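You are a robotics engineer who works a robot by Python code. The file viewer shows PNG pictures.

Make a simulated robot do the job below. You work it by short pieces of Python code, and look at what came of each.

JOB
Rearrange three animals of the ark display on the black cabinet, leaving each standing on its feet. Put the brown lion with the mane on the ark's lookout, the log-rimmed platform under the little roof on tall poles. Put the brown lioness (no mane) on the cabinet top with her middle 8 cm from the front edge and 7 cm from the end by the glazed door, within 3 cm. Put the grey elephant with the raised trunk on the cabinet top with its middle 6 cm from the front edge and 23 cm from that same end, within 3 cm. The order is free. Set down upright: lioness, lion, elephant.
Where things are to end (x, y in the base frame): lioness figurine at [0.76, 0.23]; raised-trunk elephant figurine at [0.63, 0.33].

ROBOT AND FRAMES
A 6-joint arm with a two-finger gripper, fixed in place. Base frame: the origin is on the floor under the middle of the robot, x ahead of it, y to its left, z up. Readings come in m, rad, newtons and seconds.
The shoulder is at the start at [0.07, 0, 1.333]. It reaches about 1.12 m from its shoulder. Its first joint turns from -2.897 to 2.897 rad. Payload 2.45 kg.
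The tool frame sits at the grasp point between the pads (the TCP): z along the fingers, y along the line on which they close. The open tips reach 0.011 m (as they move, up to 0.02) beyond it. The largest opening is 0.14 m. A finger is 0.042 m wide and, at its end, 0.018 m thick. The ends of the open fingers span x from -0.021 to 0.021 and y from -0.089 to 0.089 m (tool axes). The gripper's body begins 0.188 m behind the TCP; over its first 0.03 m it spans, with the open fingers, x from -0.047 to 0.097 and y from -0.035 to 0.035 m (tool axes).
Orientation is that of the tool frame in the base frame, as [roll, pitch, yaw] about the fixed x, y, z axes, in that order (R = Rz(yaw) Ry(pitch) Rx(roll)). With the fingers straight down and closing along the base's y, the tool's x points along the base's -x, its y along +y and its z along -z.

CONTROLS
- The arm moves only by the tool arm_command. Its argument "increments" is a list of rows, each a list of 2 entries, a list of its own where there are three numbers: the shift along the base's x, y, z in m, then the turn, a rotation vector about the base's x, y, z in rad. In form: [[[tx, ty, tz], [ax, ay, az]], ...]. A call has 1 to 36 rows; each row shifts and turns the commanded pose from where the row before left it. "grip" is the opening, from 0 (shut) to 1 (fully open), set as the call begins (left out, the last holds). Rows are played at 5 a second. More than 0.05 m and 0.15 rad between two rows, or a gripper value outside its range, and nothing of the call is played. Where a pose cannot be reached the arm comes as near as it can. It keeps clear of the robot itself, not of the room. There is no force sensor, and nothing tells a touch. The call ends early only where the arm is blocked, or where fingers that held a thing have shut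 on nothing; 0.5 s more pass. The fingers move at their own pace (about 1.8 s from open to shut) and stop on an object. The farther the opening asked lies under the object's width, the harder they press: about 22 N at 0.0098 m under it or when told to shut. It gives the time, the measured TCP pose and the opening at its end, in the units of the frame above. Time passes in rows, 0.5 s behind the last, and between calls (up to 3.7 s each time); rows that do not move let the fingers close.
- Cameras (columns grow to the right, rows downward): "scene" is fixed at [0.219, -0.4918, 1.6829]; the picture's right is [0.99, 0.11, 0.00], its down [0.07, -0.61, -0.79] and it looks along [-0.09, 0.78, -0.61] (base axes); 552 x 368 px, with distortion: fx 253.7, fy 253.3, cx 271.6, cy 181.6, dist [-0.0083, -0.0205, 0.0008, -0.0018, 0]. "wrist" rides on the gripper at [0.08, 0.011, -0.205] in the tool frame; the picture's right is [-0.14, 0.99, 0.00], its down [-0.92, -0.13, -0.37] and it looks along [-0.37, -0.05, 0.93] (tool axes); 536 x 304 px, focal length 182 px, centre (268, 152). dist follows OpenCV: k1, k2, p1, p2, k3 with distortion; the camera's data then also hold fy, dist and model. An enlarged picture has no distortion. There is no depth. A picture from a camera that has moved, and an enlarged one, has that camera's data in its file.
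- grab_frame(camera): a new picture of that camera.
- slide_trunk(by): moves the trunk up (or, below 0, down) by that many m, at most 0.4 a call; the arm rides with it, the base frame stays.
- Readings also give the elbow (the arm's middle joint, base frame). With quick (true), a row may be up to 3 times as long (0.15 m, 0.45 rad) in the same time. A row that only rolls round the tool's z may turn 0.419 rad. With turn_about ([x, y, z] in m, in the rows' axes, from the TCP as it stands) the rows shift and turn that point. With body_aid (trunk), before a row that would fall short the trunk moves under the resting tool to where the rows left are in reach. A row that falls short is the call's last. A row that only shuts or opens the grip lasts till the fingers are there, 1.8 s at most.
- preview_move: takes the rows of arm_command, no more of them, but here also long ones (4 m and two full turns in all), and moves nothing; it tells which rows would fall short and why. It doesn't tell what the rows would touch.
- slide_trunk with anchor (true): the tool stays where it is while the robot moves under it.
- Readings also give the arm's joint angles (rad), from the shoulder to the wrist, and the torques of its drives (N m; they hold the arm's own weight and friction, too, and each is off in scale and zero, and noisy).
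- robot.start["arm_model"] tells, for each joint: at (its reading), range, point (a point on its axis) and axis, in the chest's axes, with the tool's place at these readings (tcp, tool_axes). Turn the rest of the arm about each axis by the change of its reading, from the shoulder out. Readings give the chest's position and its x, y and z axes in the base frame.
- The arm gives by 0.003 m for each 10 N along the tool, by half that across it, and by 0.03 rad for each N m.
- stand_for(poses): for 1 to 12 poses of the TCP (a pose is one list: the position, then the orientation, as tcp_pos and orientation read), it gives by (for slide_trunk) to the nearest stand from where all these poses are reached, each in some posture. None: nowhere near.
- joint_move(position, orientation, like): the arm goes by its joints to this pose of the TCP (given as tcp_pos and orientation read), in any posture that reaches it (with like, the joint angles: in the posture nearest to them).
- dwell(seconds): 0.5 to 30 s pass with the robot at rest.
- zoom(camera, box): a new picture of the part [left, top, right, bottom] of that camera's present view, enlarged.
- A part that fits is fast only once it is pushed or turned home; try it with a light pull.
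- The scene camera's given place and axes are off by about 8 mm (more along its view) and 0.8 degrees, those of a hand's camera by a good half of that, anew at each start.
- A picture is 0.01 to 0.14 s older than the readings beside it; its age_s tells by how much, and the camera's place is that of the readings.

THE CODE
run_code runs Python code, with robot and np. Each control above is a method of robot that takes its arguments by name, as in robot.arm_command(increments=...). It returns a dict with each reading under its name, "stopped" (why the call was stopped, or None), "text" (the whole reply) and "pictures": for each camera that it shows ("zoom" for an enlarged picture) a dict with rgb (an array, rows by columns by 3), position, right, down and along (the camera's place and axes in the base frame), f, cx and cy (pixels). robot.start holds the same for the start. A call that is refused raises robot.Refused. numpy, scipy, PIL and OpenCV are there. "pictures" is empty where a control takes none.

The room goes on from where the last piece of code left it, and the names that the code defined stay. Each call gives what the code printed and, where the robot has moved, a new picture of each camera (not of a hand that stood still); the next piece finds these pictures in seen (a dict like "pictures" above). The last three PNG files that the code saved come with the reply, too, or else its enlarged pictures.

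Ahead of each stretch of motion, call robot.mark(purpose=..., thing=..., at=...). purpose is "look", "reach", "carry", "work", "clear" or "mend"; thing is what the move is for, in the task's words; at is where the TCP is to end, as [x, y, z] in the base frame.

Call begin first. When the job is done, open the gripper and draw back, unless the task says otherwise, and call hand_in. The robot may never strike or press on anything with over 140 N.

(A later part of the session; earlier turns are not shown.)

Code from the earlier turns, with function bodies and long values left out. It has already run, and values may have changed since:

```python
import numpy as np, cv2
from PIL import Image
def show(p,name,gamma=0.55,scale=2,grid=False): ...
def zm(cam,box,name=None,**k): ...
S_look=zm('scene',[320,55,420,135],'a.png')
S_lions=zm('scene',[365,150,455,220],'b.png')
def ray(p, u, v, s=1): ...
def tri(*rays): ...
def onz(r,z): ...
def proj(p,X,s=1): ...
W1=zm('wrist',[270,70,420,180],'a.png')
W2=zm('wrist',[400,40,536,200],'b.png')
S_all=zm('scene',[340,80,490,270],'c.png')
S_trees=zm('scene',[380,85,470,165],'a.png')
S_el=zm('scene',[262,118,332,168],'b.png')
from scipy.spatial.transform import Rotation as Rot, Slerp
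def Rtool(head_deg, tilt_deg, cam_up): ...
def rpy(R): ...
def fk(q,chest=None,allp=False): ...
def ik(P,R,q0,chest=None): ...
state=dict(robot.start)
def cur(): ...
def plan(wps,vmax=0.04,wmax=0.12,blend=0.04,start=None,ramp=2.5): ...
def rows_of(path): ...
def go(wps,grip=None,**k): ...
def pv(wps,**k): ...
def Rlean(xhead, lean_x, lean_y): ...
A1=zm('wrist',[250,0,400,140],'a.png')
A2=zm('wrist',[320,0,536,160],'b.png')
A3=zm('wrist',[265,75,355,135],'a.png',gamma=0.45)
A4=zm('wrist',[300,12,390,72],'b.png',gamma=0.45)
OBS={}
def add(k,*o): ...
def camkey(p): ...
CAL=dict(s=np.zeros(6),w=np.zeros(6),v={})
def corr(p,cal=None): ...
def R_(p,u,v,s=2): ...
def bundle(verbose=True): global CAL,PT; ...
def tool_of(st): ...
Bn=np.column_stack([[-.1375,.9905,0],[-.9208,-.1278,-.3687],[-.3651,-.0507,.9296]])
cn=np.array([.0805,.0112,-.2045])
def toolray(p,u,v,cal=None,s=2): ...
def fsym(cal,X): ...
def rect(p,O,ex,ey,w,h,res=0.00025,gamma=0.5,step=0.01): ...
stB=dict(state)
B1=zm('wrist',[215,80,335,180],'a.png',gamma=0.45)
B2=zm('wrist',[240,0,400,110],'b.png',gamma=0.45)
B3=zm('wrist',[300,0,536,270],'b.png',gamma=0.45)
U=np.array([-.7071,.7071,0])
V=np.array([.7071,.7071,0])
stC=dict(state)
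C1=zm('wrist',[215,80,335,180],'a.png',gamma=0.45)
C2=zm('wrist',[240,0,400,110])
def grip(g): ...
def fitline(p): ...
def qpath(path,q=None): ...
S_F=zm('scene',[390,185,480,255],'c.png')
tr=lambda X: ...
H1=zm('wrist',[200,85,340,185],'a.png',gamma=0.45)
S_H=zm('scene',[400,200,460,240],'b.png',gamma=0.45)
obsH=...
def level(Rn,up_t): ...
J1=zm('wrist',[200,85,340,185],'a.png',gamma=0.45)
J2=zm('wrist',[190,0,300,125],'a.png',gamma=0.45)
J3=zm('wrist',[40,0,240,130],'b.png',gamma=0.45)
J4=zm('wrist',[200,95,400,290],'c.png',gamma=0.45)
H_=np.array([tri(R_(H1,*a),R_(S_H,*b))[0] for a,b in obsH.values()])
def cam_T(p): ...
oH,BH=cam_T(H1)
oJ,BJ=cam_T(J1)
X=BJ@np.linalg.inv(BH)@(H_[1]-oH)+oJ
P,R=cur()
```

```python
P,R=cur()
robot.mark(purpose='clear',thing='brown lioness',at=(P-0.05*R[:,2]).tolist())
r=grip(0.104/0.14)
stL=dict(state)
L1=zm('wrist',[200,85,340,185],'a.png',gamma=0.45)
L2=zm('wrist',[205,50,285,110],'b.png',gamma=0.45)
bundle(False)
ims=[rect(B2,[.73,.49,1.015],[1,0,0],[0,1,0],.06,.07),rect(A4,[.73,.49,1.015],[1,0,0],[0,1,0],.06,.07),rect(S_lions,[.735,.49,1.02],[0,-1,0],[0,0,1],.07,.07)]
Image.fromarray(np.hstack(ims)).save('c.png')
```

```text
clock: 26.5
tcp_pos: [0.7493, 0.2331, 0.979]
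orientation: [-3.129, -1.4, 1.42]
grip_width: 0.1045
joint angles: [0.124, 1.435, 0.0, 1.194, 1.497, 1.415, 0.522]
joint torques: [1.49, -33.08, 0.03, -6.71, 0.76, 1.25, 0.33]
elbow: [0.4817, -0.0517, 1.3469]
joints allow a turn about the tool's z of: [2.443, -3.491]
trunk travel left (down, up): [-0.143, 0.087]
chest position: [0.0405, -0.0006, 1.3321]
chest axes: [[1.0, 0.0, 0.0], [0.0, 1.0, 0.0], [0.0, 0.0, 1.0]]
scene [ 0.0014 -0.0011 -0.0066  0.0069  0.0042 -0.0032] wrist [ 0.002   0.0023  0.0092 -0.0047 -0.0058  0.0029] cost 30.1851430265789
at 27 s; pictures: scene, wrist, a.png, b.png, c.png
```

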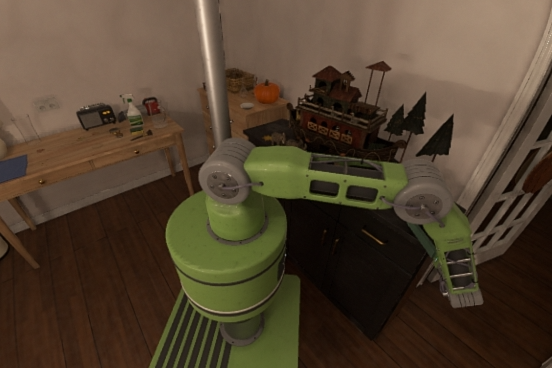

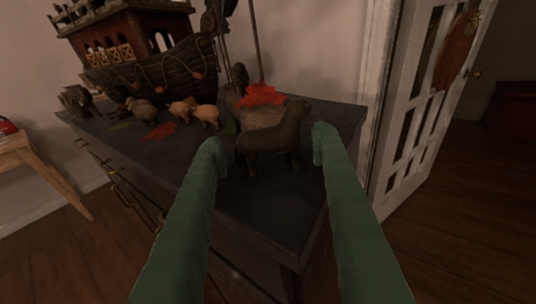

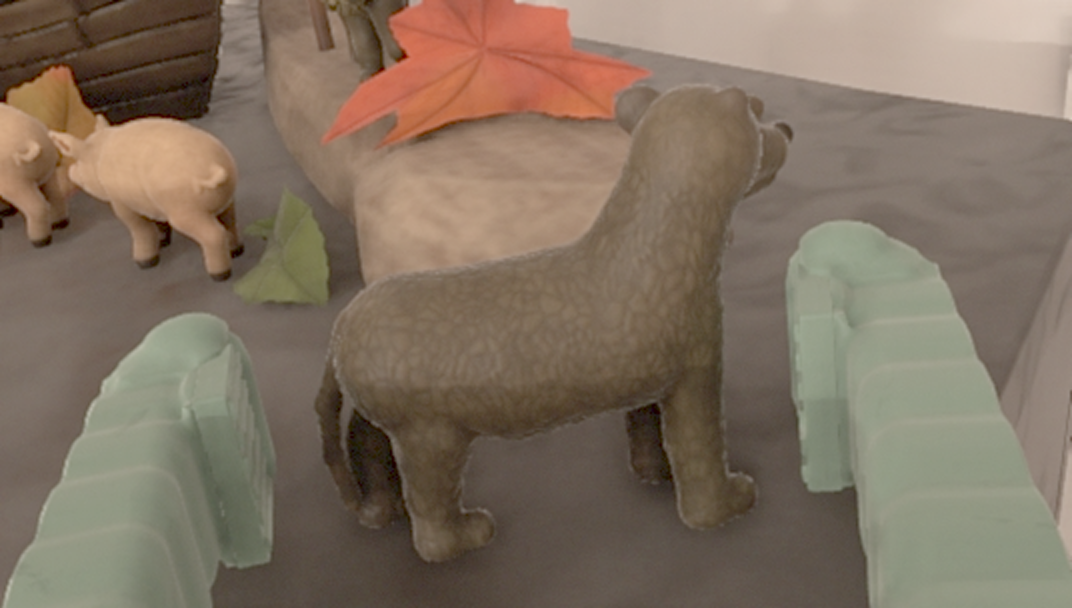

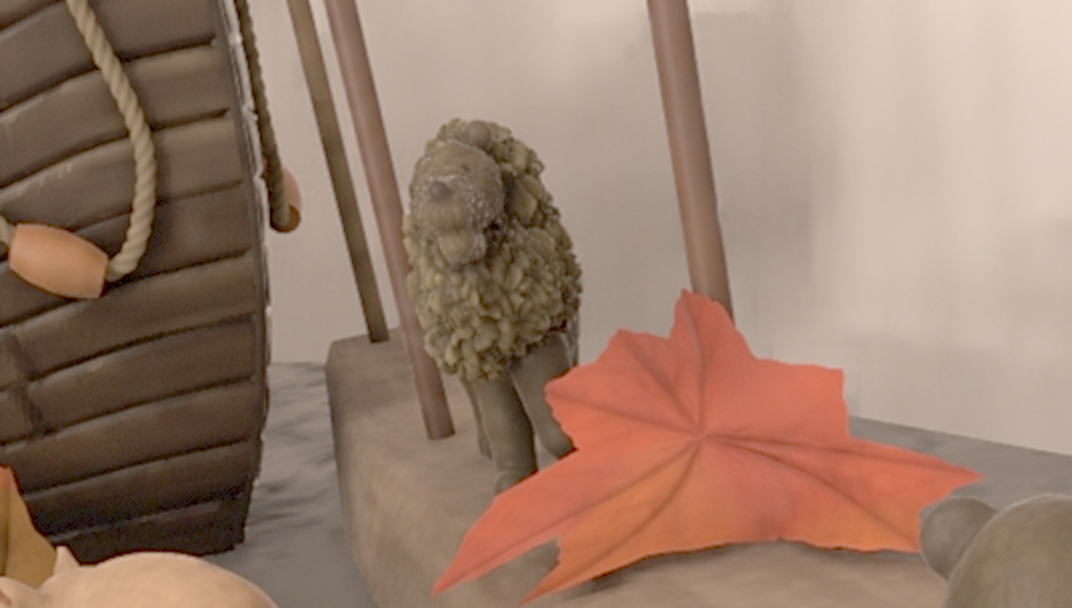

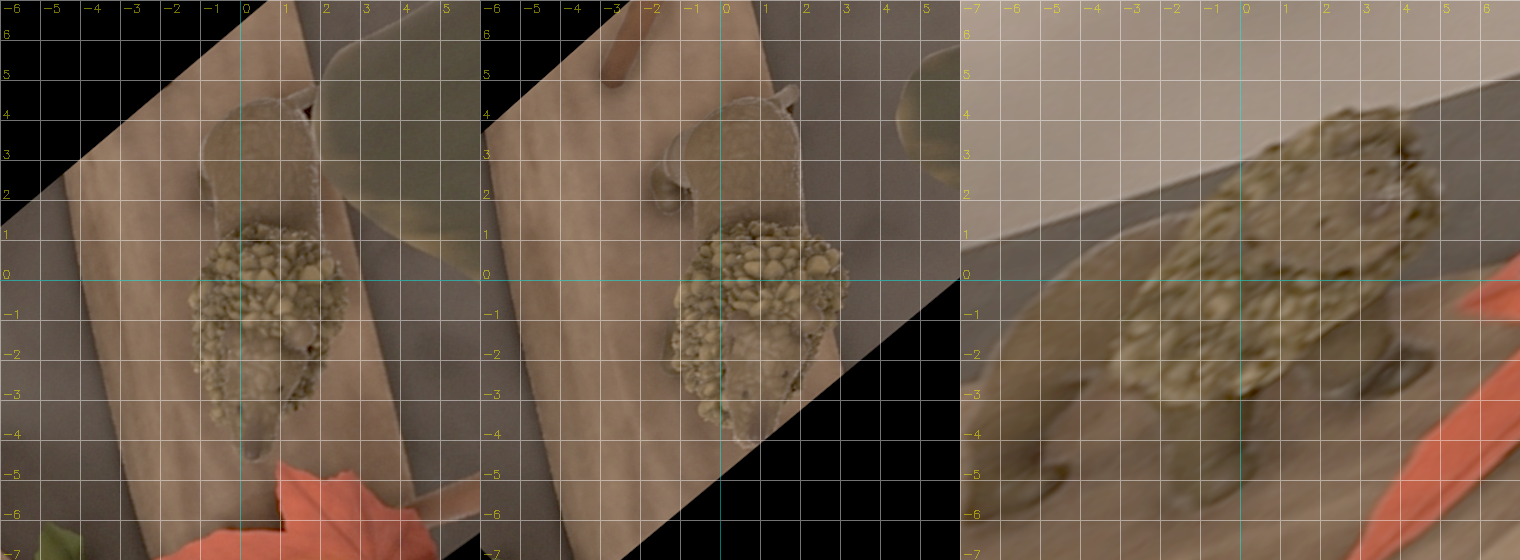

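```python
SIL=[(S_lions,[(440,290),(447,270),(460,245),(476,222),(495,210),(515,209),(534,223),(555,218),(580,224),(594,243),(596,262),(588,285),(583,310),(556,326),(549,345),(548,362),(551,376),(540,381),(524,364),(522,345),(523,329),(508,332),(499,352),(496,364),(484,367),(475,358),(478,338),(490,312),(488,290),(488,270),(470,276),(461,290),(466,302),(455,307),(443,300)]),
(B2,[(302,412),(300,390),(296,352),(308,325),(312,295),(335,255),(355,222),(390,203),(415,194),(430,160),(430,135),(448,108),(470,85),(505,80),(540,93),(555,112),(587,122),(575,135),(560,140),(552,170),(525,210),(495,260),(487,290),(478,330),(450,358),(420,370),(400,392),(362,402),(345,400),(322,417)]),
(A4,[(308,600),(304,575),(297,530),(308,490),(308,445),(335,425),(375,385),(440,348),(465,310),(483,280),(455,292),(444,272),(460,232),(482,219),(520,206),(580,215),(615,232),(630,255),(660,262),(655,280),(635,288),(612,330),(570,380),(540,425),(542,480),(525,520),(480,552),(440,565),(400,585),(365,592),(335,612)]),
(C2,[(320,360),(307,340),(308,280),(330,200),(375,135),(385,100),(440,75),(468,55),(472,0),(500,-200),(800,-200),(675,0),(625,75),(577,150),(572,205),(550,255),(510,290),(480,305),(430,345),(385,348),(370,343),(345,365)]),
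(L2,[(403,250),(410,175),(430,140),(450,121),(485,121),(520,138),(545,170),(562,220),(581,265),(579,340),(590,400),(600,490),(555,458),(535,430),(537,500),(497,510),(493,460),(480,450),(468,382),(440,368),(420,335),(408,295)])]
def hull(SIL,lo,hi,res=0.001,dil=0.0007):
    G=np.stack(np.meshgrid(*[np.arange(a,b,res) for a,b in zip(lo,hi)],indexing='ij'),-1).reshape(-1,3)
    for p,poly in SIL:
        q=corr(p);m=np.zeros((1600,2000),np.uint8);cv2.fillPoly(m,[np.array(poly,np.int32)+400],1)
        D=G-q['position'];a=D@q['along'];k=int(dil*2*q['f']/a.mean());m=cv2.dilate(m,np.ones((2*k+1,2*k+1),np.uint8))
        u=np.clip((D@q['right']/a*q['f']+q['cx']+.5)*2+400,0,1999).astype(int);v=np.clip((D@q['down']/a*q['f']+q['cy']+.5)*2+400,0,1599).astype(int)
        G=G[m[v,u]>0]
    return G
LV=hull(SIL,(.70,.43,.975),(.77,.55,1.08));print(len(LV),LV.mean(0),LV.min(0),LV.max(0))
def wmap(LV,head,c,ss=np.arange(-.045,.055,.005),zs=np.arange(1.06,.975,-.005)):
    h=np.radians(head);f=np.array([np.cos(h),np.sin(h),0]);rt=np.array([np.sin(h),-np.cos(h),0])
    s=(LV-c)@f;l=(LV-c)@rt
    for nm,fn in (('left',lambda a:-a.min()),('right',lambda a:a.max())):
        print(head,nm);print('      '+' '.join('%3d'%round(x*1000) for x in ss))
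        for z in zs:
            row=[]
            for x in ss:
                m=(abs(s-x)<.0015)&(abs(LV[:,2]-z)<.0015);row.append('%3d'%round(fn(l[m])*1000) if m.any() else '  .')
            print('%.3f '%z+' '.join(row))
wmap(LV,90,np.array([.734,.485,0]));wmap(LV,72,np.array([.734,.485,0]))
LEAF={}
for k,o in dict(cen=[(A3,630,172),(B1,582,160),(L2,702,438)],t=[(A3,707,52),(B1,625,45),(L2,618,330)],t2=[(B2,321,432),(A1,521,318),(S_lions,566,361),(L2,545,384)],c2=[(A3,728,135),(B1,648,120),(L2,684,290)]).items():
    LEAF[k],e=tri(*[R_(*a) for a in o]);print(k,LEAF[k],np.round(e,4))
LEAF['top']=PT['leaf_top']
```

```text
143562 [0.7358 0.4939 1.0139] [0.716 0.439 0.975] [0.754 0.55  1.058]
90 left
      -45 -40 -35 -30 -25 -20 -15 -10  -5   0   5  10  15  20  25  30  35  40  45  50
1.060   .   .   .   .   .   .   .   .   .   .   .   .   .   .   .   .   .   .   .   .
1.055   8   8   8   8   7   7   7   7   6   .   .   .   .   .   .   .   .   .   .   .
1.050   8  12  12  12  12  12  12  11  11  11  11   .   .   .   .   .   .   .   .   .
1.045   7  11  14  14  14  14  14  14  14  14  13  14  14   .   .   .   .   .   .   .
1.040   5  10  14  15  16  16  16  16  16  15  13  13  16  16  11   .   .   .   .   .
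1.035   .   8  13  14  17  17  17  17  17  16  13  12  14  16  16  12   .   .   .   .
1.030   .   6  12  14  16  17  17  17  18  17  14  12  12  16  16  15  11   6   .   .
1.025   .   2  10  13  14  17  17  17  18  18  15  12  12  14  15  15  14  10   5   .
1.020   .   .   6  12  13  16  16  16  17  17  15  13  11  12  15  15  14  12   8  -8
1.015   .   .   2  10  12  15  16  16  16  16  14  12  10  11  14  14  14  13  10   4
1.010   .   .  -1   6  10  14  16  16  15  15  14  11   9  10  12  14  14  13  12   6
1.005   .   .   .   2   7  10  11  12  13  13  12  10   9   8   9  13  14  13  12   8
1.000   .   .   .  -1   5   4  11  10  11  11  10   9   7   6   5  12  13  13  12  10
0.995   .   .   .  -5   3   2  10  11  11  11   9   7   5   4   3  10  12  13  12  11
0.990   .   .   .   .  -1   0  -1  11  11  10   9   7   4   2   1   0  12  12  12  11
0.985   .   .   .   .  -8  -7  -5   9   9   9   8   7   4   2  -1  -2   9  12  12  11
0.980   .   .   .   .   . -11 -10   6   9   8   7   7   4   2  -1  -4   7  11  11  11
0.975   .   .   .   .   .   .   .   .   8   7   6   5   4   2  -1  -5  -7   9  11  10
90 right
      -45 -40 -35 -30 -25 -20 -15 -10  -5   0   5  10  15  20  25  30  35  40  45  50
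1.060   .   .   .   .   .   .   .   .   .   .   .   .   .   .   .   .   .   .   .   .
1.055  -3  -2   2   5   7   8   8   8   7   .   .   .   .   .   .   .   .   .   .   .
1.050  -3   0   3   6   9  11  12  13  12  11   6   .   .   .   .   .   .   .   .   .
1.045  -4   0   3   7   9  12  14  16  16  14  10   7  -7   .   .   .   .   .   .   .
1.040  -5   1   4   8  11  12  15  17  17  16  13   9   8   8  -4   .   .   .   .   .
1.035   .   1   4   9  11  13  16  17  18  18  15  13  10  10  10   1   .   .   .   .
1.030   .   2   3   9  12  14  16  19  19  19  17  15  12  12  11  11   6   4   .   .
1.025   .   0   3   9  13  15  16  19  20  20  19  17  14  14  13  13  13  12   9   .
1.020   .   .   1   7  13  16  17  19  19  20  20  19  16  15  15  14  14  14  12  14
1.015   .   .   1   3   9  15  17  18  18  18  19  19  18  16  16  15  15  15  14  15
1.010   .   .   1   3   6  10  16  16  17  17  18  18  18  18  17  17  16  16  16  15
1.005   .   .   .   4   6   9  11  16  16  17  17  17  17  17  18  18  18  17  17  16
1.000   .   .   .   5   7   9  11  14  16  17  17  17  17  17  17  18  18  18  18  18
0.995   .   .   .   8   9  10  12  14  16  16  17  17  17  17  17  18  18  18  18  18
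0.990   .   .   .   .  10  12  13  15  16  16  16  17  17  17  17  18  18  18  18  18
0.985   .   .   .   .  10  15  15  15  15  16  16  16  17  17  17  17  18  18  18  18
0.980   .   .   .   .   .  13  15  15  15  15  16  16  16  16  17  17  17  17  18  18
0.975   .   .   .   .   .   .   .   .  15  15  15  15  16  16  16  16  17  17  17  18
72 left
      -45 -40 -35 -30 -25 -20 -15 -10  -5   0   5  10  15  20  25  30  35  40  45  50
1.060   .   .   .   .   .   .   .   .   .   .   .   .   .   .   .   .   .   .   .   .
1.055  -6  -4  -3  -1   0   1   3   4   4   .   .   .   .   .   .   .   .   .   .   .
1.050  -5   0   2   3   5   6   8   9  10  12  13   .   .   .   .   .   .   .   .   .
1.045  -7   2   4   5   7   9  10  12  13  14  17  18  13   .   .   .   .   .   .   .
1.040   .   0   5   7   9  11  12  14  14  14  16  20  22  18   .   .   .   .   .   .
1.035   .  -3   4   7  10  12  13  15  15  14  15  18  22  23  20  15   .   .   .   .
1.030   .  -4   2   6  10  12  13  16  16  15  14  16  22  24  24  21  18  10   .   .
1.025   .   .   2   4   9  12  13  16  16  16  15  15  21  23  24  24  22  19  14   .
1.020   .   .  -3   4   9  11  12  15  16  16  15  14  18  23  24  25  24  21  17   8
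1.015   .   . -10   1   8  11  12  14  15  15  15  14  17  22  24  25  25  23  20  15
1.010   .   .   .  -1   5  11  12  13  14  15  14  14  16  19  23  25  25  24  21  17
1.005   .   .   .  -8  -1   4   8  11  12  13  13  13  13  16  22  25  25  25  23  19
1.000   .   .   .   .  -3   4   6   9  10  11  11  12  12  12  22  24  25  26  25  20
0.995   .   .   .   .  -5  -4   7   9  10  10  10  10  10  11  19  23  25  26  25  22
0.990   .   .   .   . -14  -6   6   9   9  10  10   9   8   9   9  23  24  26  25  23
0.985   .   .   .   .   . -13 -11   6   8   9  10   9   8   7   7  20  24  26  25  24
0.980   .   .   .   .   .   . -16   5   8   8   9   9   8   7   7   5  23  25  26  24
0.975   .   .   .   .   .   .   .   .   7   7   8   9   8   7   7   5  21  25  25  24
72 right
      -45 -40 -35 -30 -25 -20 -15 -10  -5   0   5  10  15  20  25  30  35  40  45  50
1.060   .   .   .   .   .   .   .   .   .   .   .   .   .   .   .   .   .   .   .   .
1.055  10  11  12  14  14  14  13  12  10   .   .   .   .   .   .   .   .   .   .   .
1.050   9  12  12  15  15  16  16  16  16  13   9   .   .   .   .   .   .   .   .   .
1.045   8  12  13  15  16  17  17  18  18  17  12   4 -13   .   .   .   .   .   .   .
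1.040   .  13  13  16  17  18  18  19  19  18  16  11   4   2   .   .   .   .   .   .
1.035   .  13  13  16  18  18  19  19  20  19  17  13   7   4   2  -8   .   .   .   .
1.030   .  12  14  16  18  19  20  19  21  20  19  15  11   6   4   2   1  -9   .   .
1.025   .   .  13  15  18  20  21  20  21  21  20  18  13   9   7   4   2   1  -4   .
1.020   .   .  10  14  16  20  21  20  21  20  19  18  15  11   8   6   4   2  -1  -2
1.015   .   .  10  11  13  17  19  21  20  19  18  17  15  13   9   7   5   3   2  -2
1.010   .   .   .  12  12  13  16  19  19  18  16  16  14  13  11   8   7   4   3  -1
1.005   .   .   .  13  13  13  14  15  18  17  16  15  13  12  10   9   8   5   3   2
1.000   .   .   .   .  14  15  14  15  16  17  16  15  13  12  10   8   8   6   5   3
0.995   .   .   .   .  17  16  16  16  16  17  16  15  13  12  10   8   8   6   5   3
0.990   .   .   .   .  17  17  18  17  18  17  16  14  13  12  10   8   8   6   5   3
0.985   .   .   .   .   .  17  19  19  18  16  16  14  12  11  10   8   7   6   5   3
0.980   .   .   .   .   .   .  18  19  18  16  15  14  12  11   9   8   7   5   4   3
0.975   .   .   .   .   .   .   .   .   0  16  15  13  12  11   7   7   6   5   3   2
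cen [0.7689 0.4175 0.9984] [0.0007 0.0012 0.0009]
t [0.7571 0.4427 1.0161] [0.0003 0.0001 0.0002]
t2 [0.7406 0.4463 1.0071] [0.0002 0.0005 0.0009 0.0006]
c2 [0.7706 0.4324 1.0231] [0.0002 0.0001 0.0002]
at 27 s; pictures: none, as the robot has not moved
```

```python
P,R=tool_of(stB)
a=rect(B3,P+0.02*R[:,0]-0.04*R[:,2],R[:,1],R[:,2],.08,.07,res=.00025)
P,R=tool_of(stC)
b=rect(C1,P+0.02*R[:,0]-0.04*R[:,2],R[:,1],R[:,2],.08,.07,res=.00025)
Image.fromarray(np.hstack([a,b])).save('a.png')
def line_tri(views,zs):
    Ns=[]
    for p,a,b in views:
        o,d1=R_(p,*a);_,d2=R_(p,*b);n=np.cross(d1,d2);n/=np.linalg.norm(n);Ns.append((n,o))
    for z in zs:
        A=np.array([n[:2] for n,o in Ns]);b=np.array([n@o-n[2]*z for n,o in Ns]);x=np.linalg.lstsq(A,b,rcond=None)[0];print(z,x,A@x-b)
line_tri([(L2,(667,2),(710,290)),(S_lions,(820,55),(688,342)),(C1,(700,131),(1068,224)),(A3,(735,154),(1068,218))],(1.03,1.06,1.10))
print('trunk dia',41/2/L2['f']*((np.array([.773,.431,1.06])-L2['position'])@L2['along']))
line_tri([(L2,(341,2),(440,432)),(S_lions,(491,2),(398,255)),(A1,(622,82),(790,0))],(1.0,1.1))
Image.fromarray(np.hstack([rect(S_trees,[.7745,.432,1.2]-0.012*V,-U,[0,0,1],.1,.1,res=.0004),rect(A2,[.7745,.432,1.2]-0.012*V,-U,[0,0,1],.1,.1,res=.0004)])).save('b.png')
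Image.fromarray(np.hstack([rect(S_look,[.54,.70,1.247],[1,0,0],[0,1,0],.12,.12,res=.0004),rect(W2,[.54,.70,1.247],[1,0,0],[0,1,0],.12,.12,res=.0004)])).save('c.png')
```

```text
1.03 [0.7757 0.4317] [-0.0003  0.0004  0.0004 -0.0002]
1.06 [0.7757 0.4318] [-0.0002  0.0003  0.0003 -0.0002]
1.1 [0.7757 0.432 ] [-0.0001  0.0001  0.0002 -0.0001]
trunk dia 0.0077960684633775245
1.0 [0.7118 0.5593] [ 0.     -0.0002 -0.0001]
1.1 [0.7121 0.5595] [ 0.0001 -0.0009 -0.0008]
at 27 s; pictures: a.png, b.png, c.png
```

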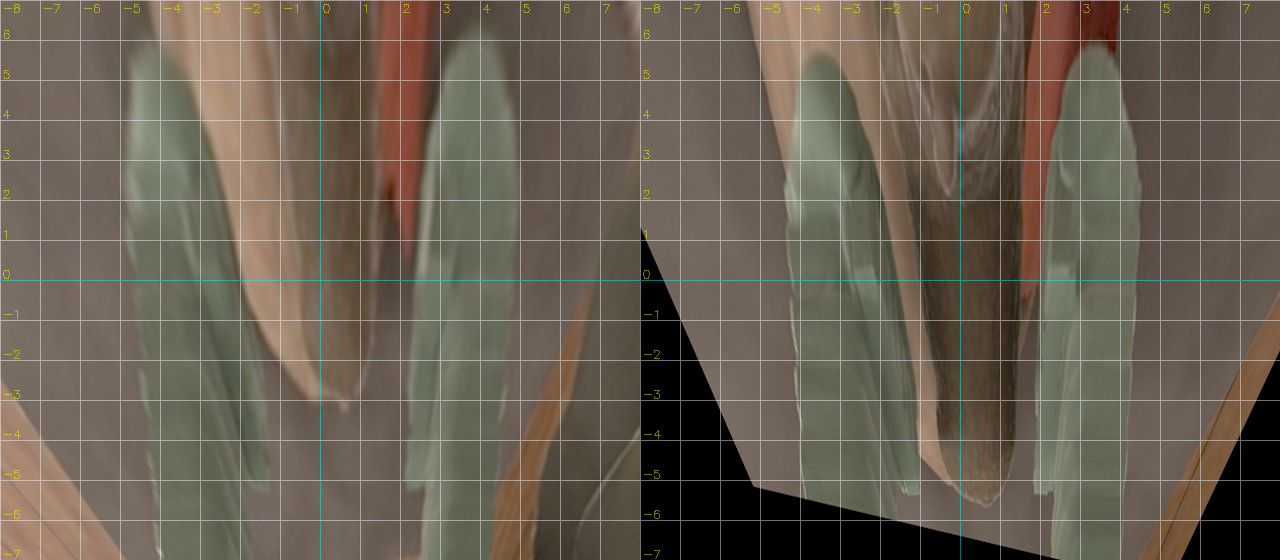

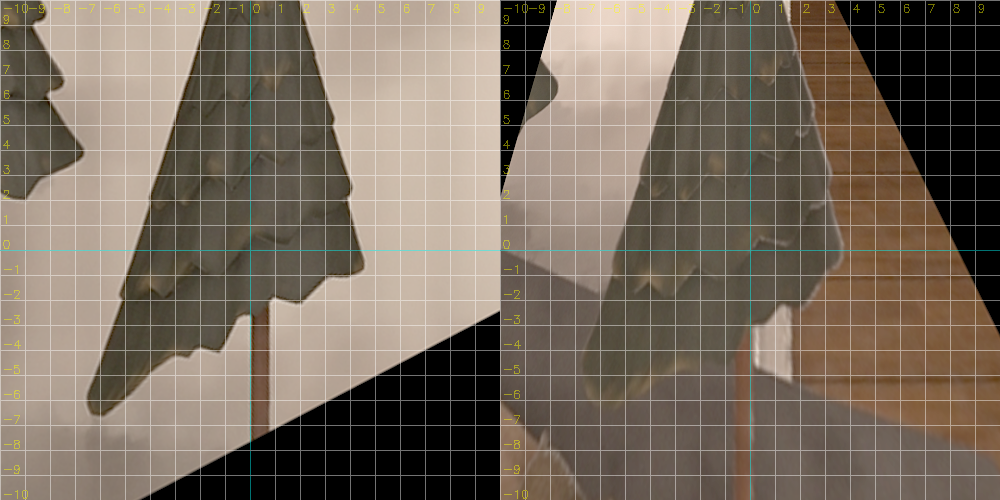

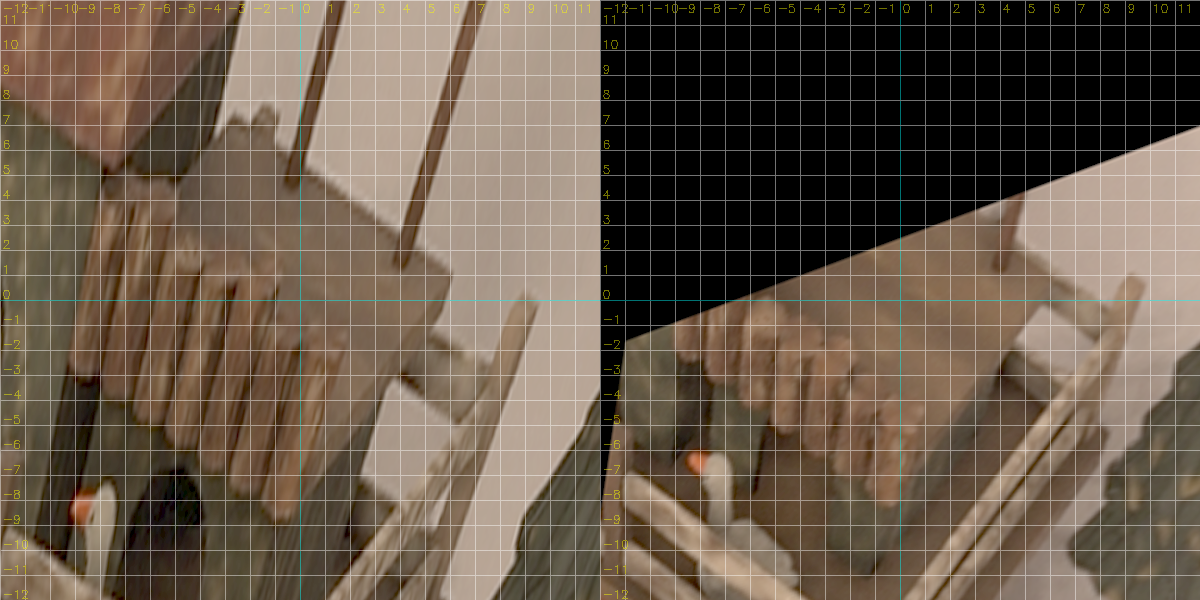

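```python
R_li=Rtool(69,50,True);G_li=np.array([.7360,.4850,1.026])
Pre_li=G_li-0.095*R_li[:,2]-0.003*R_li[:,1]
P,R=cur()
w1=[(P-0.042*R[:,2]+[0,0,.002],R,0.018),(np.array([.735,.195,1.075]),Rtool(79,70,True),0.035)]
print(qpath(plan(w1+[(Pre_li,R_li),(G_li,R_li),(G_li+[0,0,.02],R_li),([.68,.40,1.09],R_li),([.57,.5,1.33],Rtool(90,50,True)),([.535,.70,1.35],Rtool(100,50,True)),([.535,.70,1.297],None)]))[::3])
robot.mark(purpose='clear',thing='brown lioness',at=w1[-1][0].tolist())
r=go(w1,ramp=2)
robot.mark(purpose='reach',thing='brown lion with the mane',at=G_li.tolist())
r=go([(Pre_li-0.04*R_li[:,2]-[0,0,.008],R_li,0.04),(Pre_li,R_li,0.025)],grip=0.049/0.14)
stM=dict(state)
M1=zm('wrist',[205,70,335,185],'a.png',gamma=0.45)
S_M=zm('scene',[365,150,455,220],'b.png')
P,R=cur()
Image.fromarray(rect(M1,G_li,R_li[:,1],R_li[:,0],.07,.06,res=.0002)).save('c.png')
```

```text
[[ 0.1231  1.435   1.1959  1.4997  1.4148  0.5197  0.    ]
 [ 0.1664  1.4099  1.2211  1.4609  1.4304  0.5182  0.    ]
 [ 0.1536  1.1213  1.506   1.4336  1.2698  0.5433  0.    ]
 [-0.056   0.9179  1.7116  1.5736  0.9703  0.6064  0.    ]
 [-0.3118  0.8484  1.7096  1.664   0.6637  0.7825  0.    ]
 [-0.4036  0.9537  1.564   1.6749  0.5859  0.8609  0.    ]
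 [-0.3363  0.7588  1.8115  1.6691  0.6405  0.7789  0.    ]
 [-0.3797  0.584   1.8209  1.3888  0.7055  1.0403  0.    ]
 [-0.4467  0.4596  1.7257  1.1353  0.8336  1.3134  0.    ]
 [-0.5784  0.5083  1.5187  1.0186  0.8994  1.5031  0.    ]
 [-0.7131  0.6795  1.2148  0.9343  0.9424  1.6678  0.    ]
 [-0.7358  0.7502  1.2041  0.971   0.9039  1.6099  0.    ]]
7 rows clock: 28.5
tcp_pos: [0.7356, 0.1929, 1.0755]
orientation: [3.127, -1.223, 1.391]
grip_width: 0.1045
joint angles: [0.166, 1.077, 0.0, 1.531, 1.414, 1.257, 0.559]
joint torques: [0.94, -30.43, -0.03, -6.5, 0.87, 1.07, 0.17]
elbow: [0.4504, -0.0657, 1.4964]
joints allow a turn about the tool's z of: [2.443, -3.491]
trunk travel left (down, up): [-0.143, 0.087]
chest position: [0.0405, -0.0006, 1.3321]
chest axes: [[1.0, 0.0, 0.0], [0.0, 1.0, 0.0], [0.0, 0.0, 1.0]]
9 rows clock: 30.6
tcp_pos: [0.705, 0.42, 1.0869]
orientation: [-3.138, -0.87, 1.199]
grip_width: 0.049
joint angles: [-0.335, 0.82, 0.0, 1.723, 1.644, 0.627, 0.831]
joint torques: [1.52, -28.88, -0.59, -7.54, 0.54, 0.61, 0.19]
elbow: [0.3807, 0.1069, 1.5876]
joints allow a turn about the tool's z of: [2.094, -3.84]
trunk travel left (down, up): [-0.143, 0.087]
chest position: [0.0403, -0.0005, 1.3321]
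chest axes: [[1.0, 0.0, 0.0001], [0.0, 1.0, -0.0001], [-0.0001, 0.0001, 1.0]]
at 31 s; pictures: scene, wrist, a.png, b.png, c.png
```

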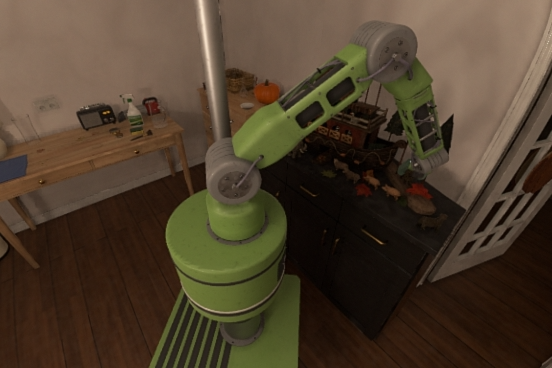

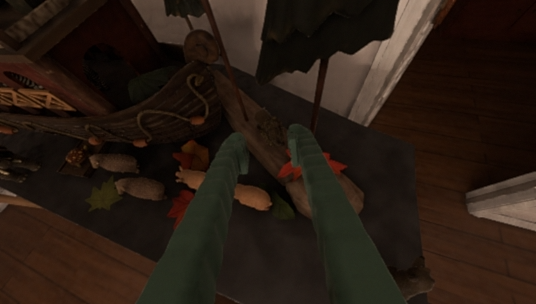

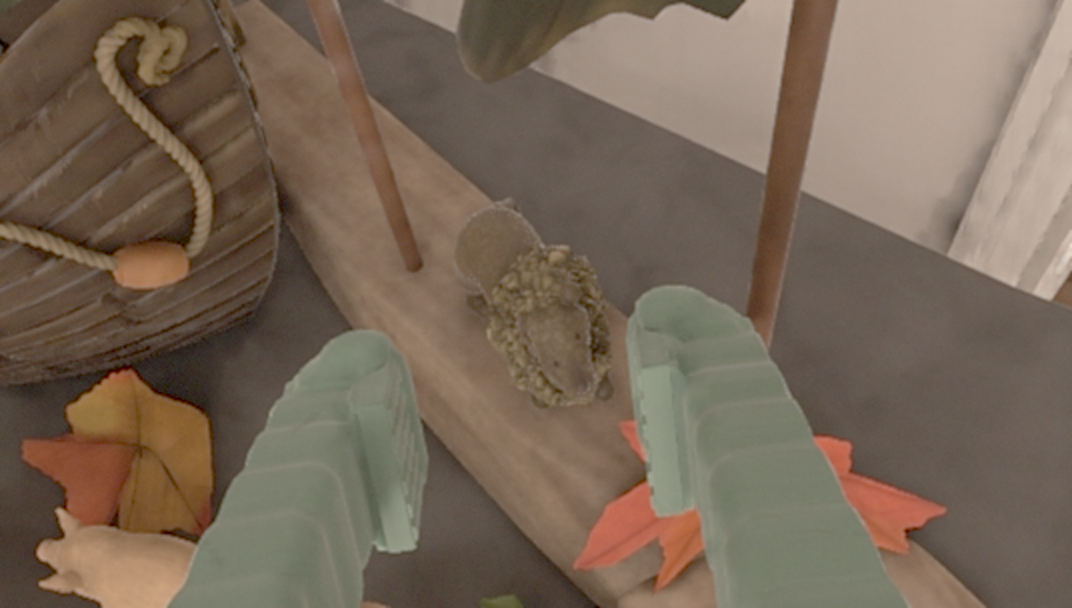

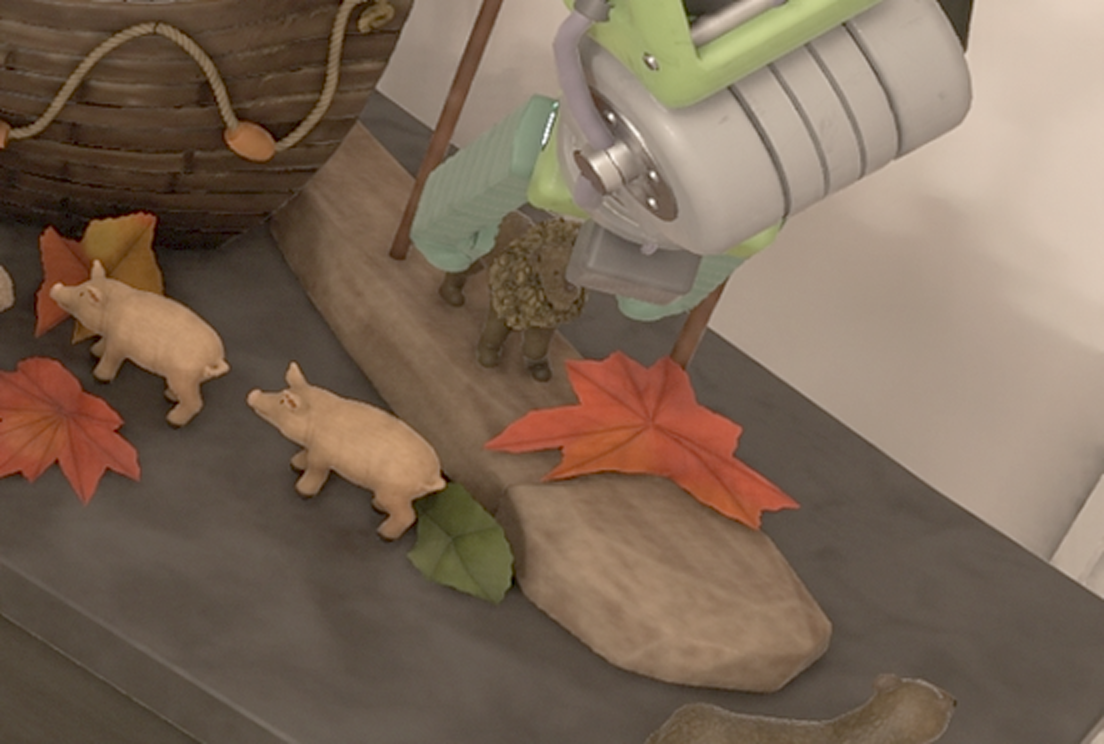

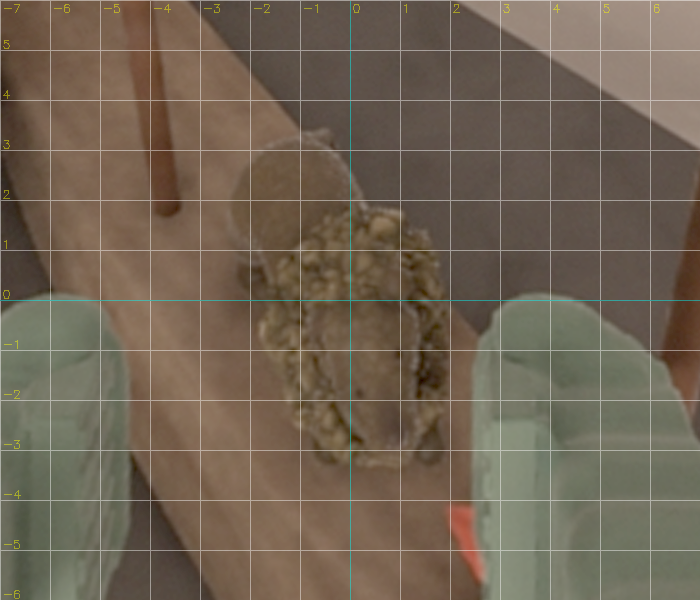

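```python
add('bead1',(M1,152,265));add('tree2base',(M1,414,266));add('leaf_a',(M1,573,568));add('leaf_b',(M1,656,591));add('leaf_c',(M1,949,510));add('leaf_top',(M1,851,443));add('lion_nose',(M1,584,382))
bundle(False)
P,R=cur();print(P,fk(state['joint angles'],state['chest position'])[0])
o,B=cam_T(M1)
Bt=Bn@Rot.from_rotvec(CAL['w'][3:]).as_matrix();ct=cn+Bn@CAL['w'][:3]
def tool_from_cam(p):
    o,B=cam_T(p);Bt=Bn@Rot.from_rotvec(CAL['w'][3:]).as_matrix();ct=cn+Bn@CAL['w'][:3]
    Rw=B@np.linalg.inv(Bt);return o-Rw@ct,Rw
Pc,Rc=tool_from_cam(M1);print('tool by camera',Pc,Rot.from_matrix(Rc@R.T).as_rotvec(),fsym(CAL,None))
line_tri([(L2,(667,2),(710,290)),(M1,(815,2),(765,300)),(C1,(700,131),(1068,224))],(1.06,))
for k,X in dict(trunk=[.7757,.4318,1.06],G=G_li,**LEAF).items(): print(k,Rc.T@(np.array(X)-Pc),R_li.T@(np.array(X)-G_li))
SIL.append((M1,[(455,255),(462,225),(490,204),(512,197),(522,215),(545,245),(570,246),(595,272),(607,310),(611,360),(612,398),(590,403),(545,408),(530,400),(512,375),(488,335),(486,315),(467,305),(468,288),(458,275)]))
LV=hull(SIL,(.70,.43,.975),(.77,.55,1.08))
T=(LV-G_li)@R_li
for nm,fn in (('left',lambda a:-a.min()),('right',lambda a:a.max())):
    zs=np.arange(-.03,.035,.005);print(nm,'\n     '+' '.join('%3d'%round(z*1000) for z in zs))
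    for x in np.arange(.025,-.03,-.005):
        print('%4d '%round(x*1000)+' '.join(('%3d'%round(fn(T[m,1])*1000) if (m:=(abs(T[:,0]-x)<.001)&(abs(T[:,2]-z)<.001)).any() else '  .') for z in zs))
```

```text
scene [ 0.0011 -0.0011 -0.0065  0.0077  0.0048 -0.002 ] wrist [ 0.002   0.0028  0.0091 -0.004  -0.0057  0.0043] cost 31.893756669430477
[0.705  0.42   1.0869] [0.7061 0.4191 1.0857]
tool by camera [0.7049 0.4201 1.0851] [-0.0005  0.0021  0.0011] [ 0.2348 -0.629  -0.8408 -0.1503]
1.06 [0.776  0.4316] [-0.0003  0.0006  0.0004]
trunk [0.0046 0.062  0.0438] [ 0.0033  0.0561 -0.049 ]
G [0.0013 0.0059 0.0929] [0. 0. 0.]
cen [-0.0527  0.061   0.0716] [-0.0541  0.0549 -0.0215]
t [-0.0267  0.0408  0.0749] [-0.0281  0.0348 -0.0181]
t2 [-0.0354  0.0243  0.0788] [-0.0366  0.0182 -0.0143]
c2 [-0.0245  0.0571  0.0667] [-0.0259  0.0511 -0.0263]
top [-0.0459  0.0904  0.0643] [-0.0474  0.0843 -0.0287]
left 
     -30 -25 -20 -15 -10  -5   0   5  10  15  20  25  30
  25   .   .   .   .   .   .   .   .  15  17  19  21  21
  20   .   .   1   3  17  21  23  24  24  24  25  25  25
  15   0   6  12  15  17  19  23  25  25  27  27  27  27
  10   4   9  13  15  15  16  18  19  24  26  26  27  28
   5   7  10  13  15  16  16  16  17  18  21  25  26  26
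   0   8  11  14  16  17  17  17  17  16  17  19  23  25
  -5   8  11  13  15  18  18  17  17  16  16  15  16  15
 -10   8  11  12  13  14  17  17  16  16  15  15  14  14
 -15   5   9  10  11  13  14  15  15  15  15  13  12  12
 -20   2   4   7   9  12  12  14  14  13  12  11  11  10
 -25   .   0   3   6   8  11  11   8  10  12  12  11  11
right 
     -30 -25 -20 -15 -10  -5   0   5  10  15  20  25  30
  25   .   .   .   .   .   .   .   . -14 -11 -10  -2  -4
  20   .   .   8   9   8   3   2   2   1   1   0   0  -1
  15   7  12  13  15  15  12   9   8   4   4   3   3   2
  10  15  16  17  17  17  15  15  12  11   8   7   6   4
   5  16  17  17  18  18  18  17  17  15  13  12   9   7
   0  16  17  18  17  19  19  19  18  16  14  13  10   8
  -5  16  17  18  19  18  19  20  18  17  14  12  10   9
 -10  16  16  19  19  19  19  20  19  17  14  13  11  10
 -15  13  16  17  19  19  19  20  18  17  16  14  13  11
 -20  14  13  15  17  16  16  16  16  16  16  15  14  13
 -25   .  12  12  12  12  13  14  14  14  15  15  14  12
at 31 s; pictures: none, as the robot has not moved
```

```python
d=Rc@np.array([-0.0005,0.0063,0.094])
Gm=P+d
robot.mark(purpose='reach',thing='brown lion with the mane',at=Gm.tolist())
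r=go([(P+Rc@np.array([0.001,0.0042,0.04]),R_li,0.018),(Gm,R_li,0.014)])
stN=dict(state)
N1=zm('wrist',[205,70,335,185],'a.png',gamma=0.45)
S_N=zm('scene',[365,150,455,220],'b.png')
Pc,Rc=tool_from_cam(N1);print(Pc)
Image.fromarray(rect(N1,Pc,Rc[:,1],Rc[:,0],.07,.06,res=.0002)).save('c.png')
```

```text
9 rows clock: 32.9
tcp_pos: [0.7392, 0.4847, 1.0266]
orientation: [3.139, -0.872, 1.207]
grip_width: 0.049
joint angles: [-0.415, 1.016, 0.0, 1.494, 1.67, 0.579, 0.874]
joint torques: [0.62, -32.54, 0.27, -8.1, 0.66, 0.6, 0.15]
elbow: [0.4139, 0.1514, 1.518]
joints allow a turn about the tool's z of: [2.094, -3.84]
trunk travel left (down, up): [-0.143, 0.087]
chest position: [0.0405, -0.0006, 1.3321]
chest axes: [[1.0, 0.0, 0.0], [0.0, 1.0, 0.0], [0.0, 0.0, 1.0]]
[0.7374 0.4836 1.0256]
at 33 s; pictures: scene, wrist, a.png, b.png, c.png
```

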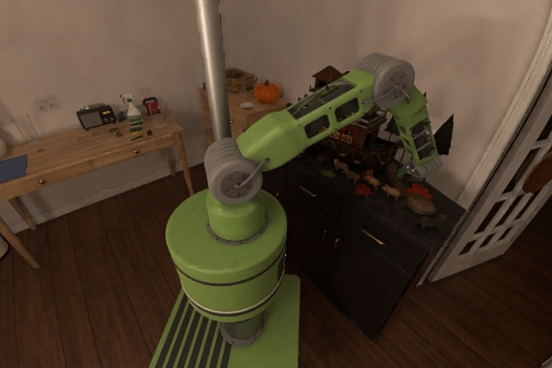

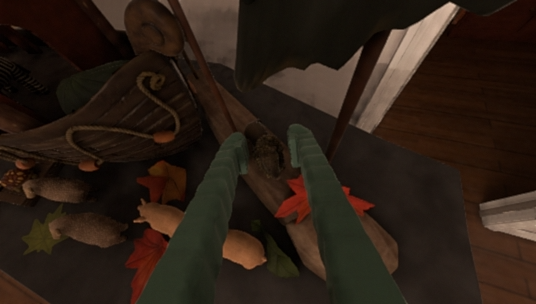

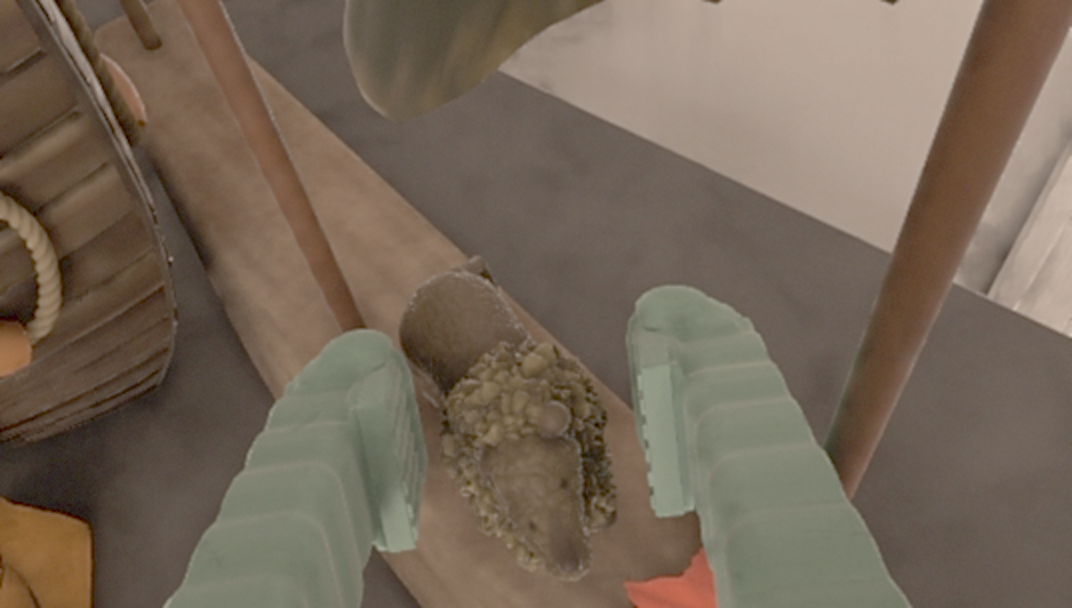

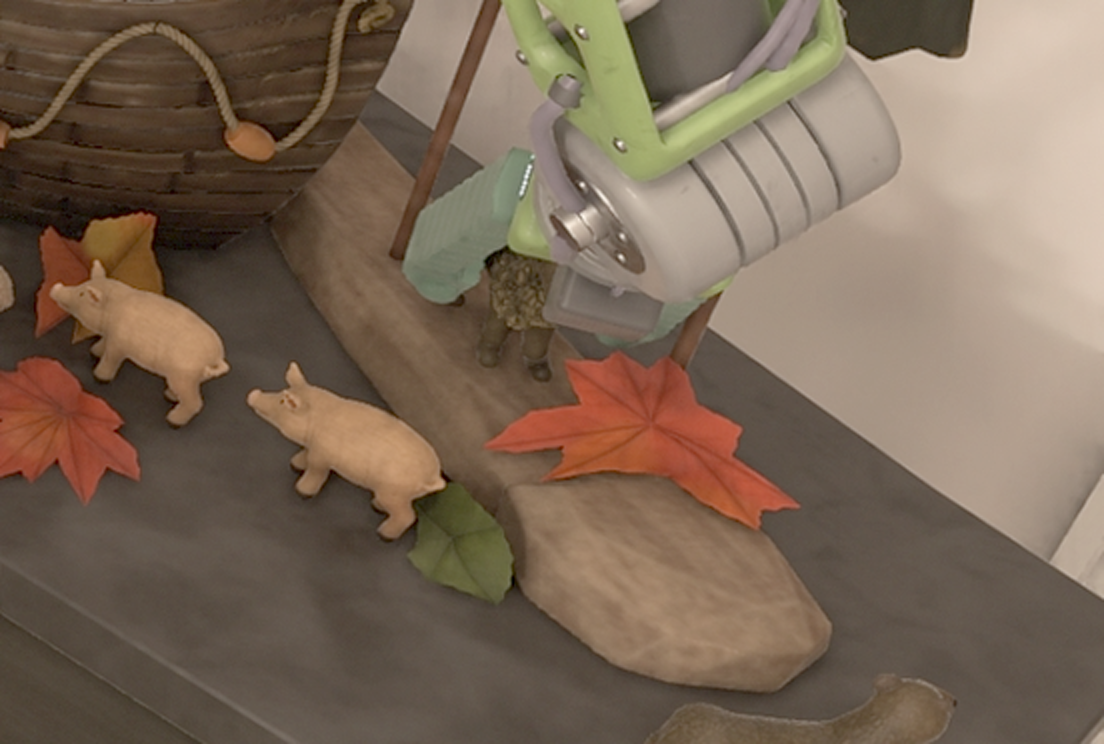

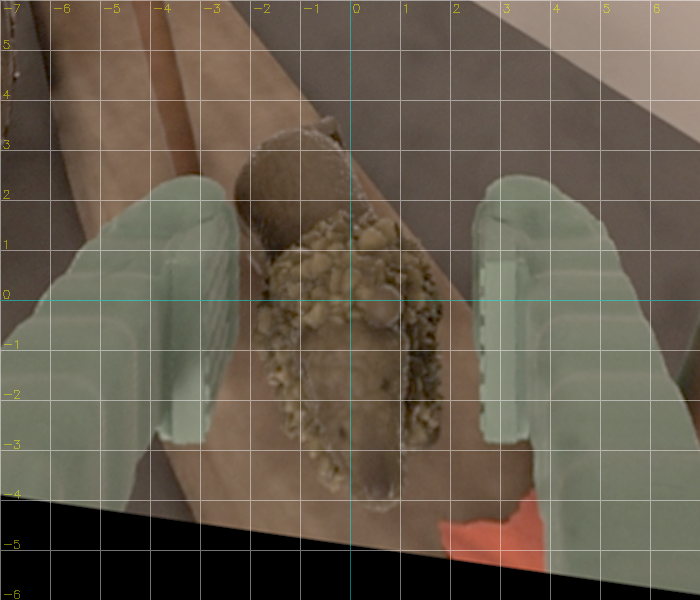

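```python
r=grip(0.026/0.14)
stO=dict(state)
O1=zm('wrist',[205,70,335,185],'a.png',gamma=0.45)
S_O=zm('scene',[365,150,455,220],'b.png')
```

```text
clock: 34.3
tcp_pos: [0.7391, 0.4848, 1.0267]
orientation: [3.141, -0.872, 1.207]
grip_width: 0.0339
joint angles: [-0.415, 1.016, 0.0, 1.494, 1.67, 0.579, 0.874]
joint torques: [1.22, -31.28, -0.22, -7.74, 0.53, 0.7, 0.29]
elbow: [0.4139, 0.1514, 1.518]
joints allow a turn about the tool's z of: [2.094, -3.84]
trunk travel left (down, up): [-0.143, 0.087]
chest position: [0.0405, -0.0006, 1.3321]
chest axes: [[1.0, 0.0, 0.0], [0.0, 1.0, 0.0], [0.0, 0.0, 1.0]]
at 34 s; pictures: scene, wrist, a.png, b.png
```

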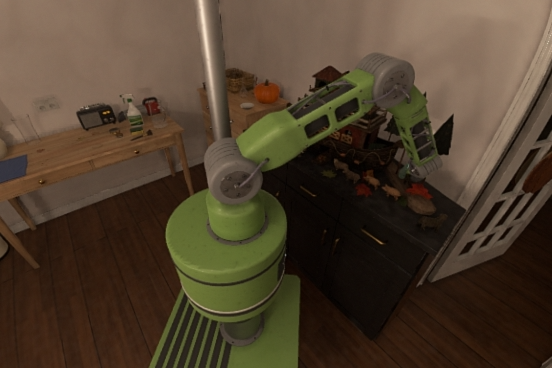

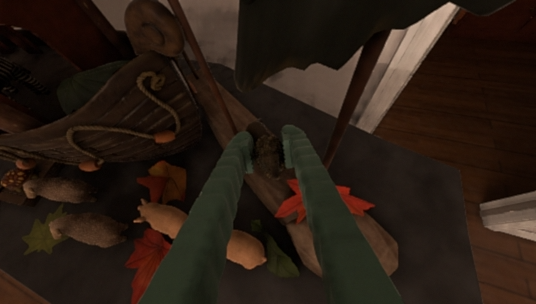

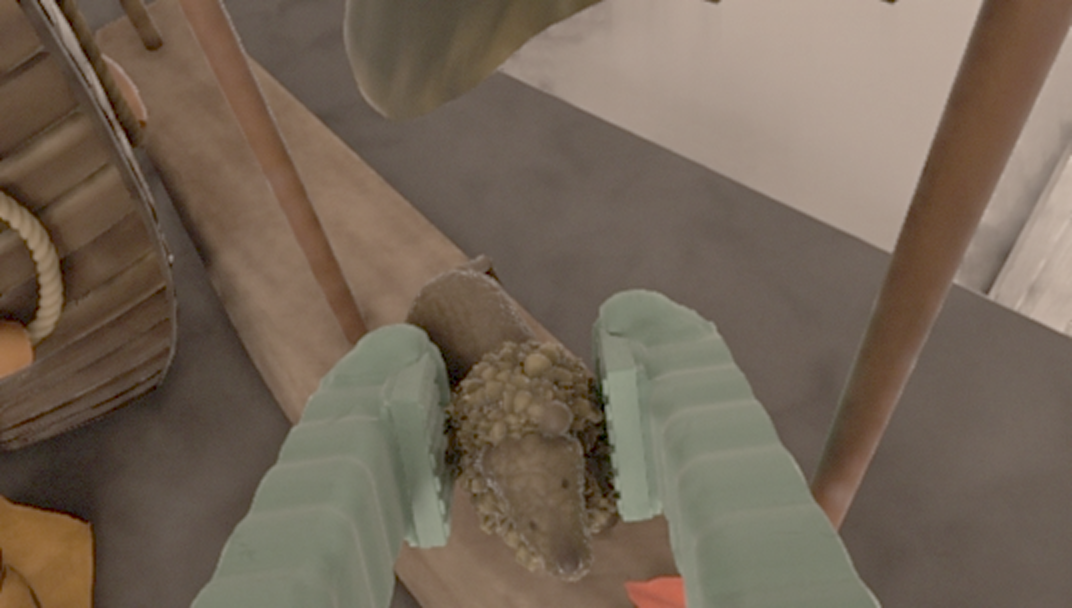

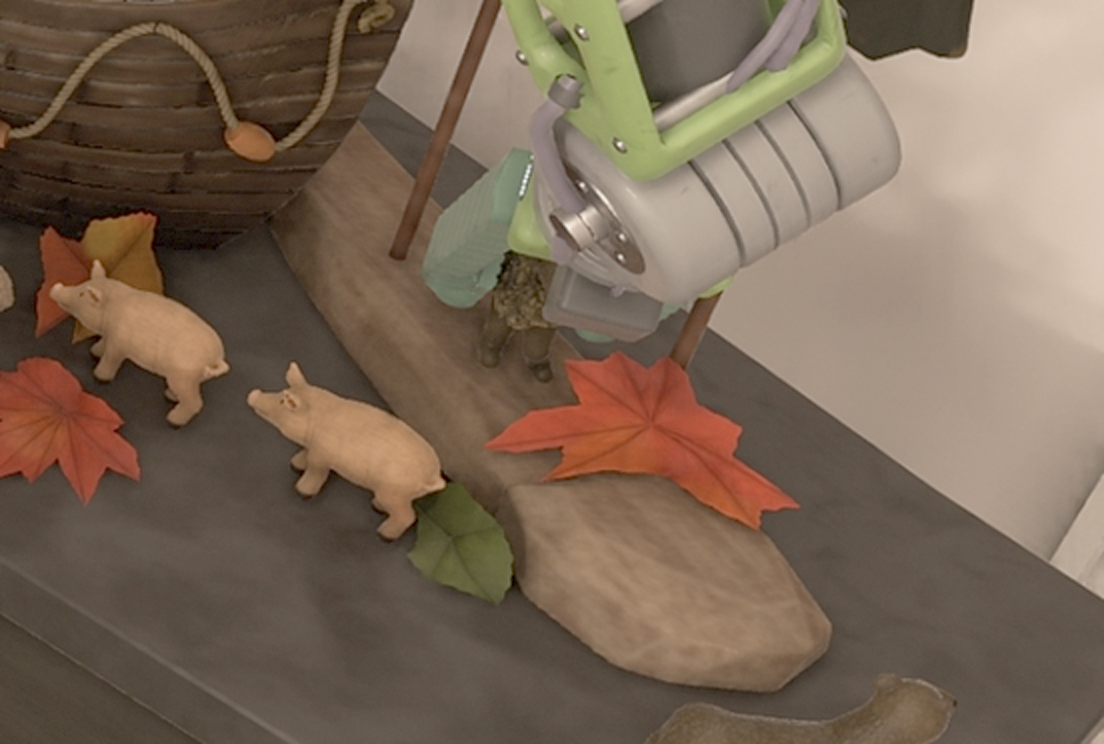

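```python
robot.mark(purpose='carry',thing='brown lion with the mane',at=[.538,.695,1.297])
P,R=cur()
r=go([(P+[-.006,-.003,.024],R)],vmax=0.012)
Q1=zm('wrist',[205,70,335,185],'a.png',gamma=0.45)
S_Q=zm('scene',[365,150,455,220],'b.png')
```

```text
5 rows clock: 35.6
tcp_pos: [0.7324, 0.4804, 1.0507]
orientation: [3.139, -0.872, 1.207]
grip_width: 0.0339
joint angles: [-0.414, 0.96, 0.0, 1.534, 1.646, 0.579, 0.902]
joint torques: [1.16, -32.46, -0.1, -8.54, 0.79, 0.97, 0.19]
elbow: [0.4028, 0.1477, 1.5376]
joints allow a turn about the tool's z of: [2.094, -3.84]
trunk travel left (down, up): [-0.143, 0.087]
chest position: [0.0405, -0.0006, 1.3321]
chest axes: [[1.0, 0.0, 0.0], [0.0, 1.0, 0.0], [0.0, 0.0, 1.0]]
at 36 s; pictures: scene, wrist, a.png, b.png
```

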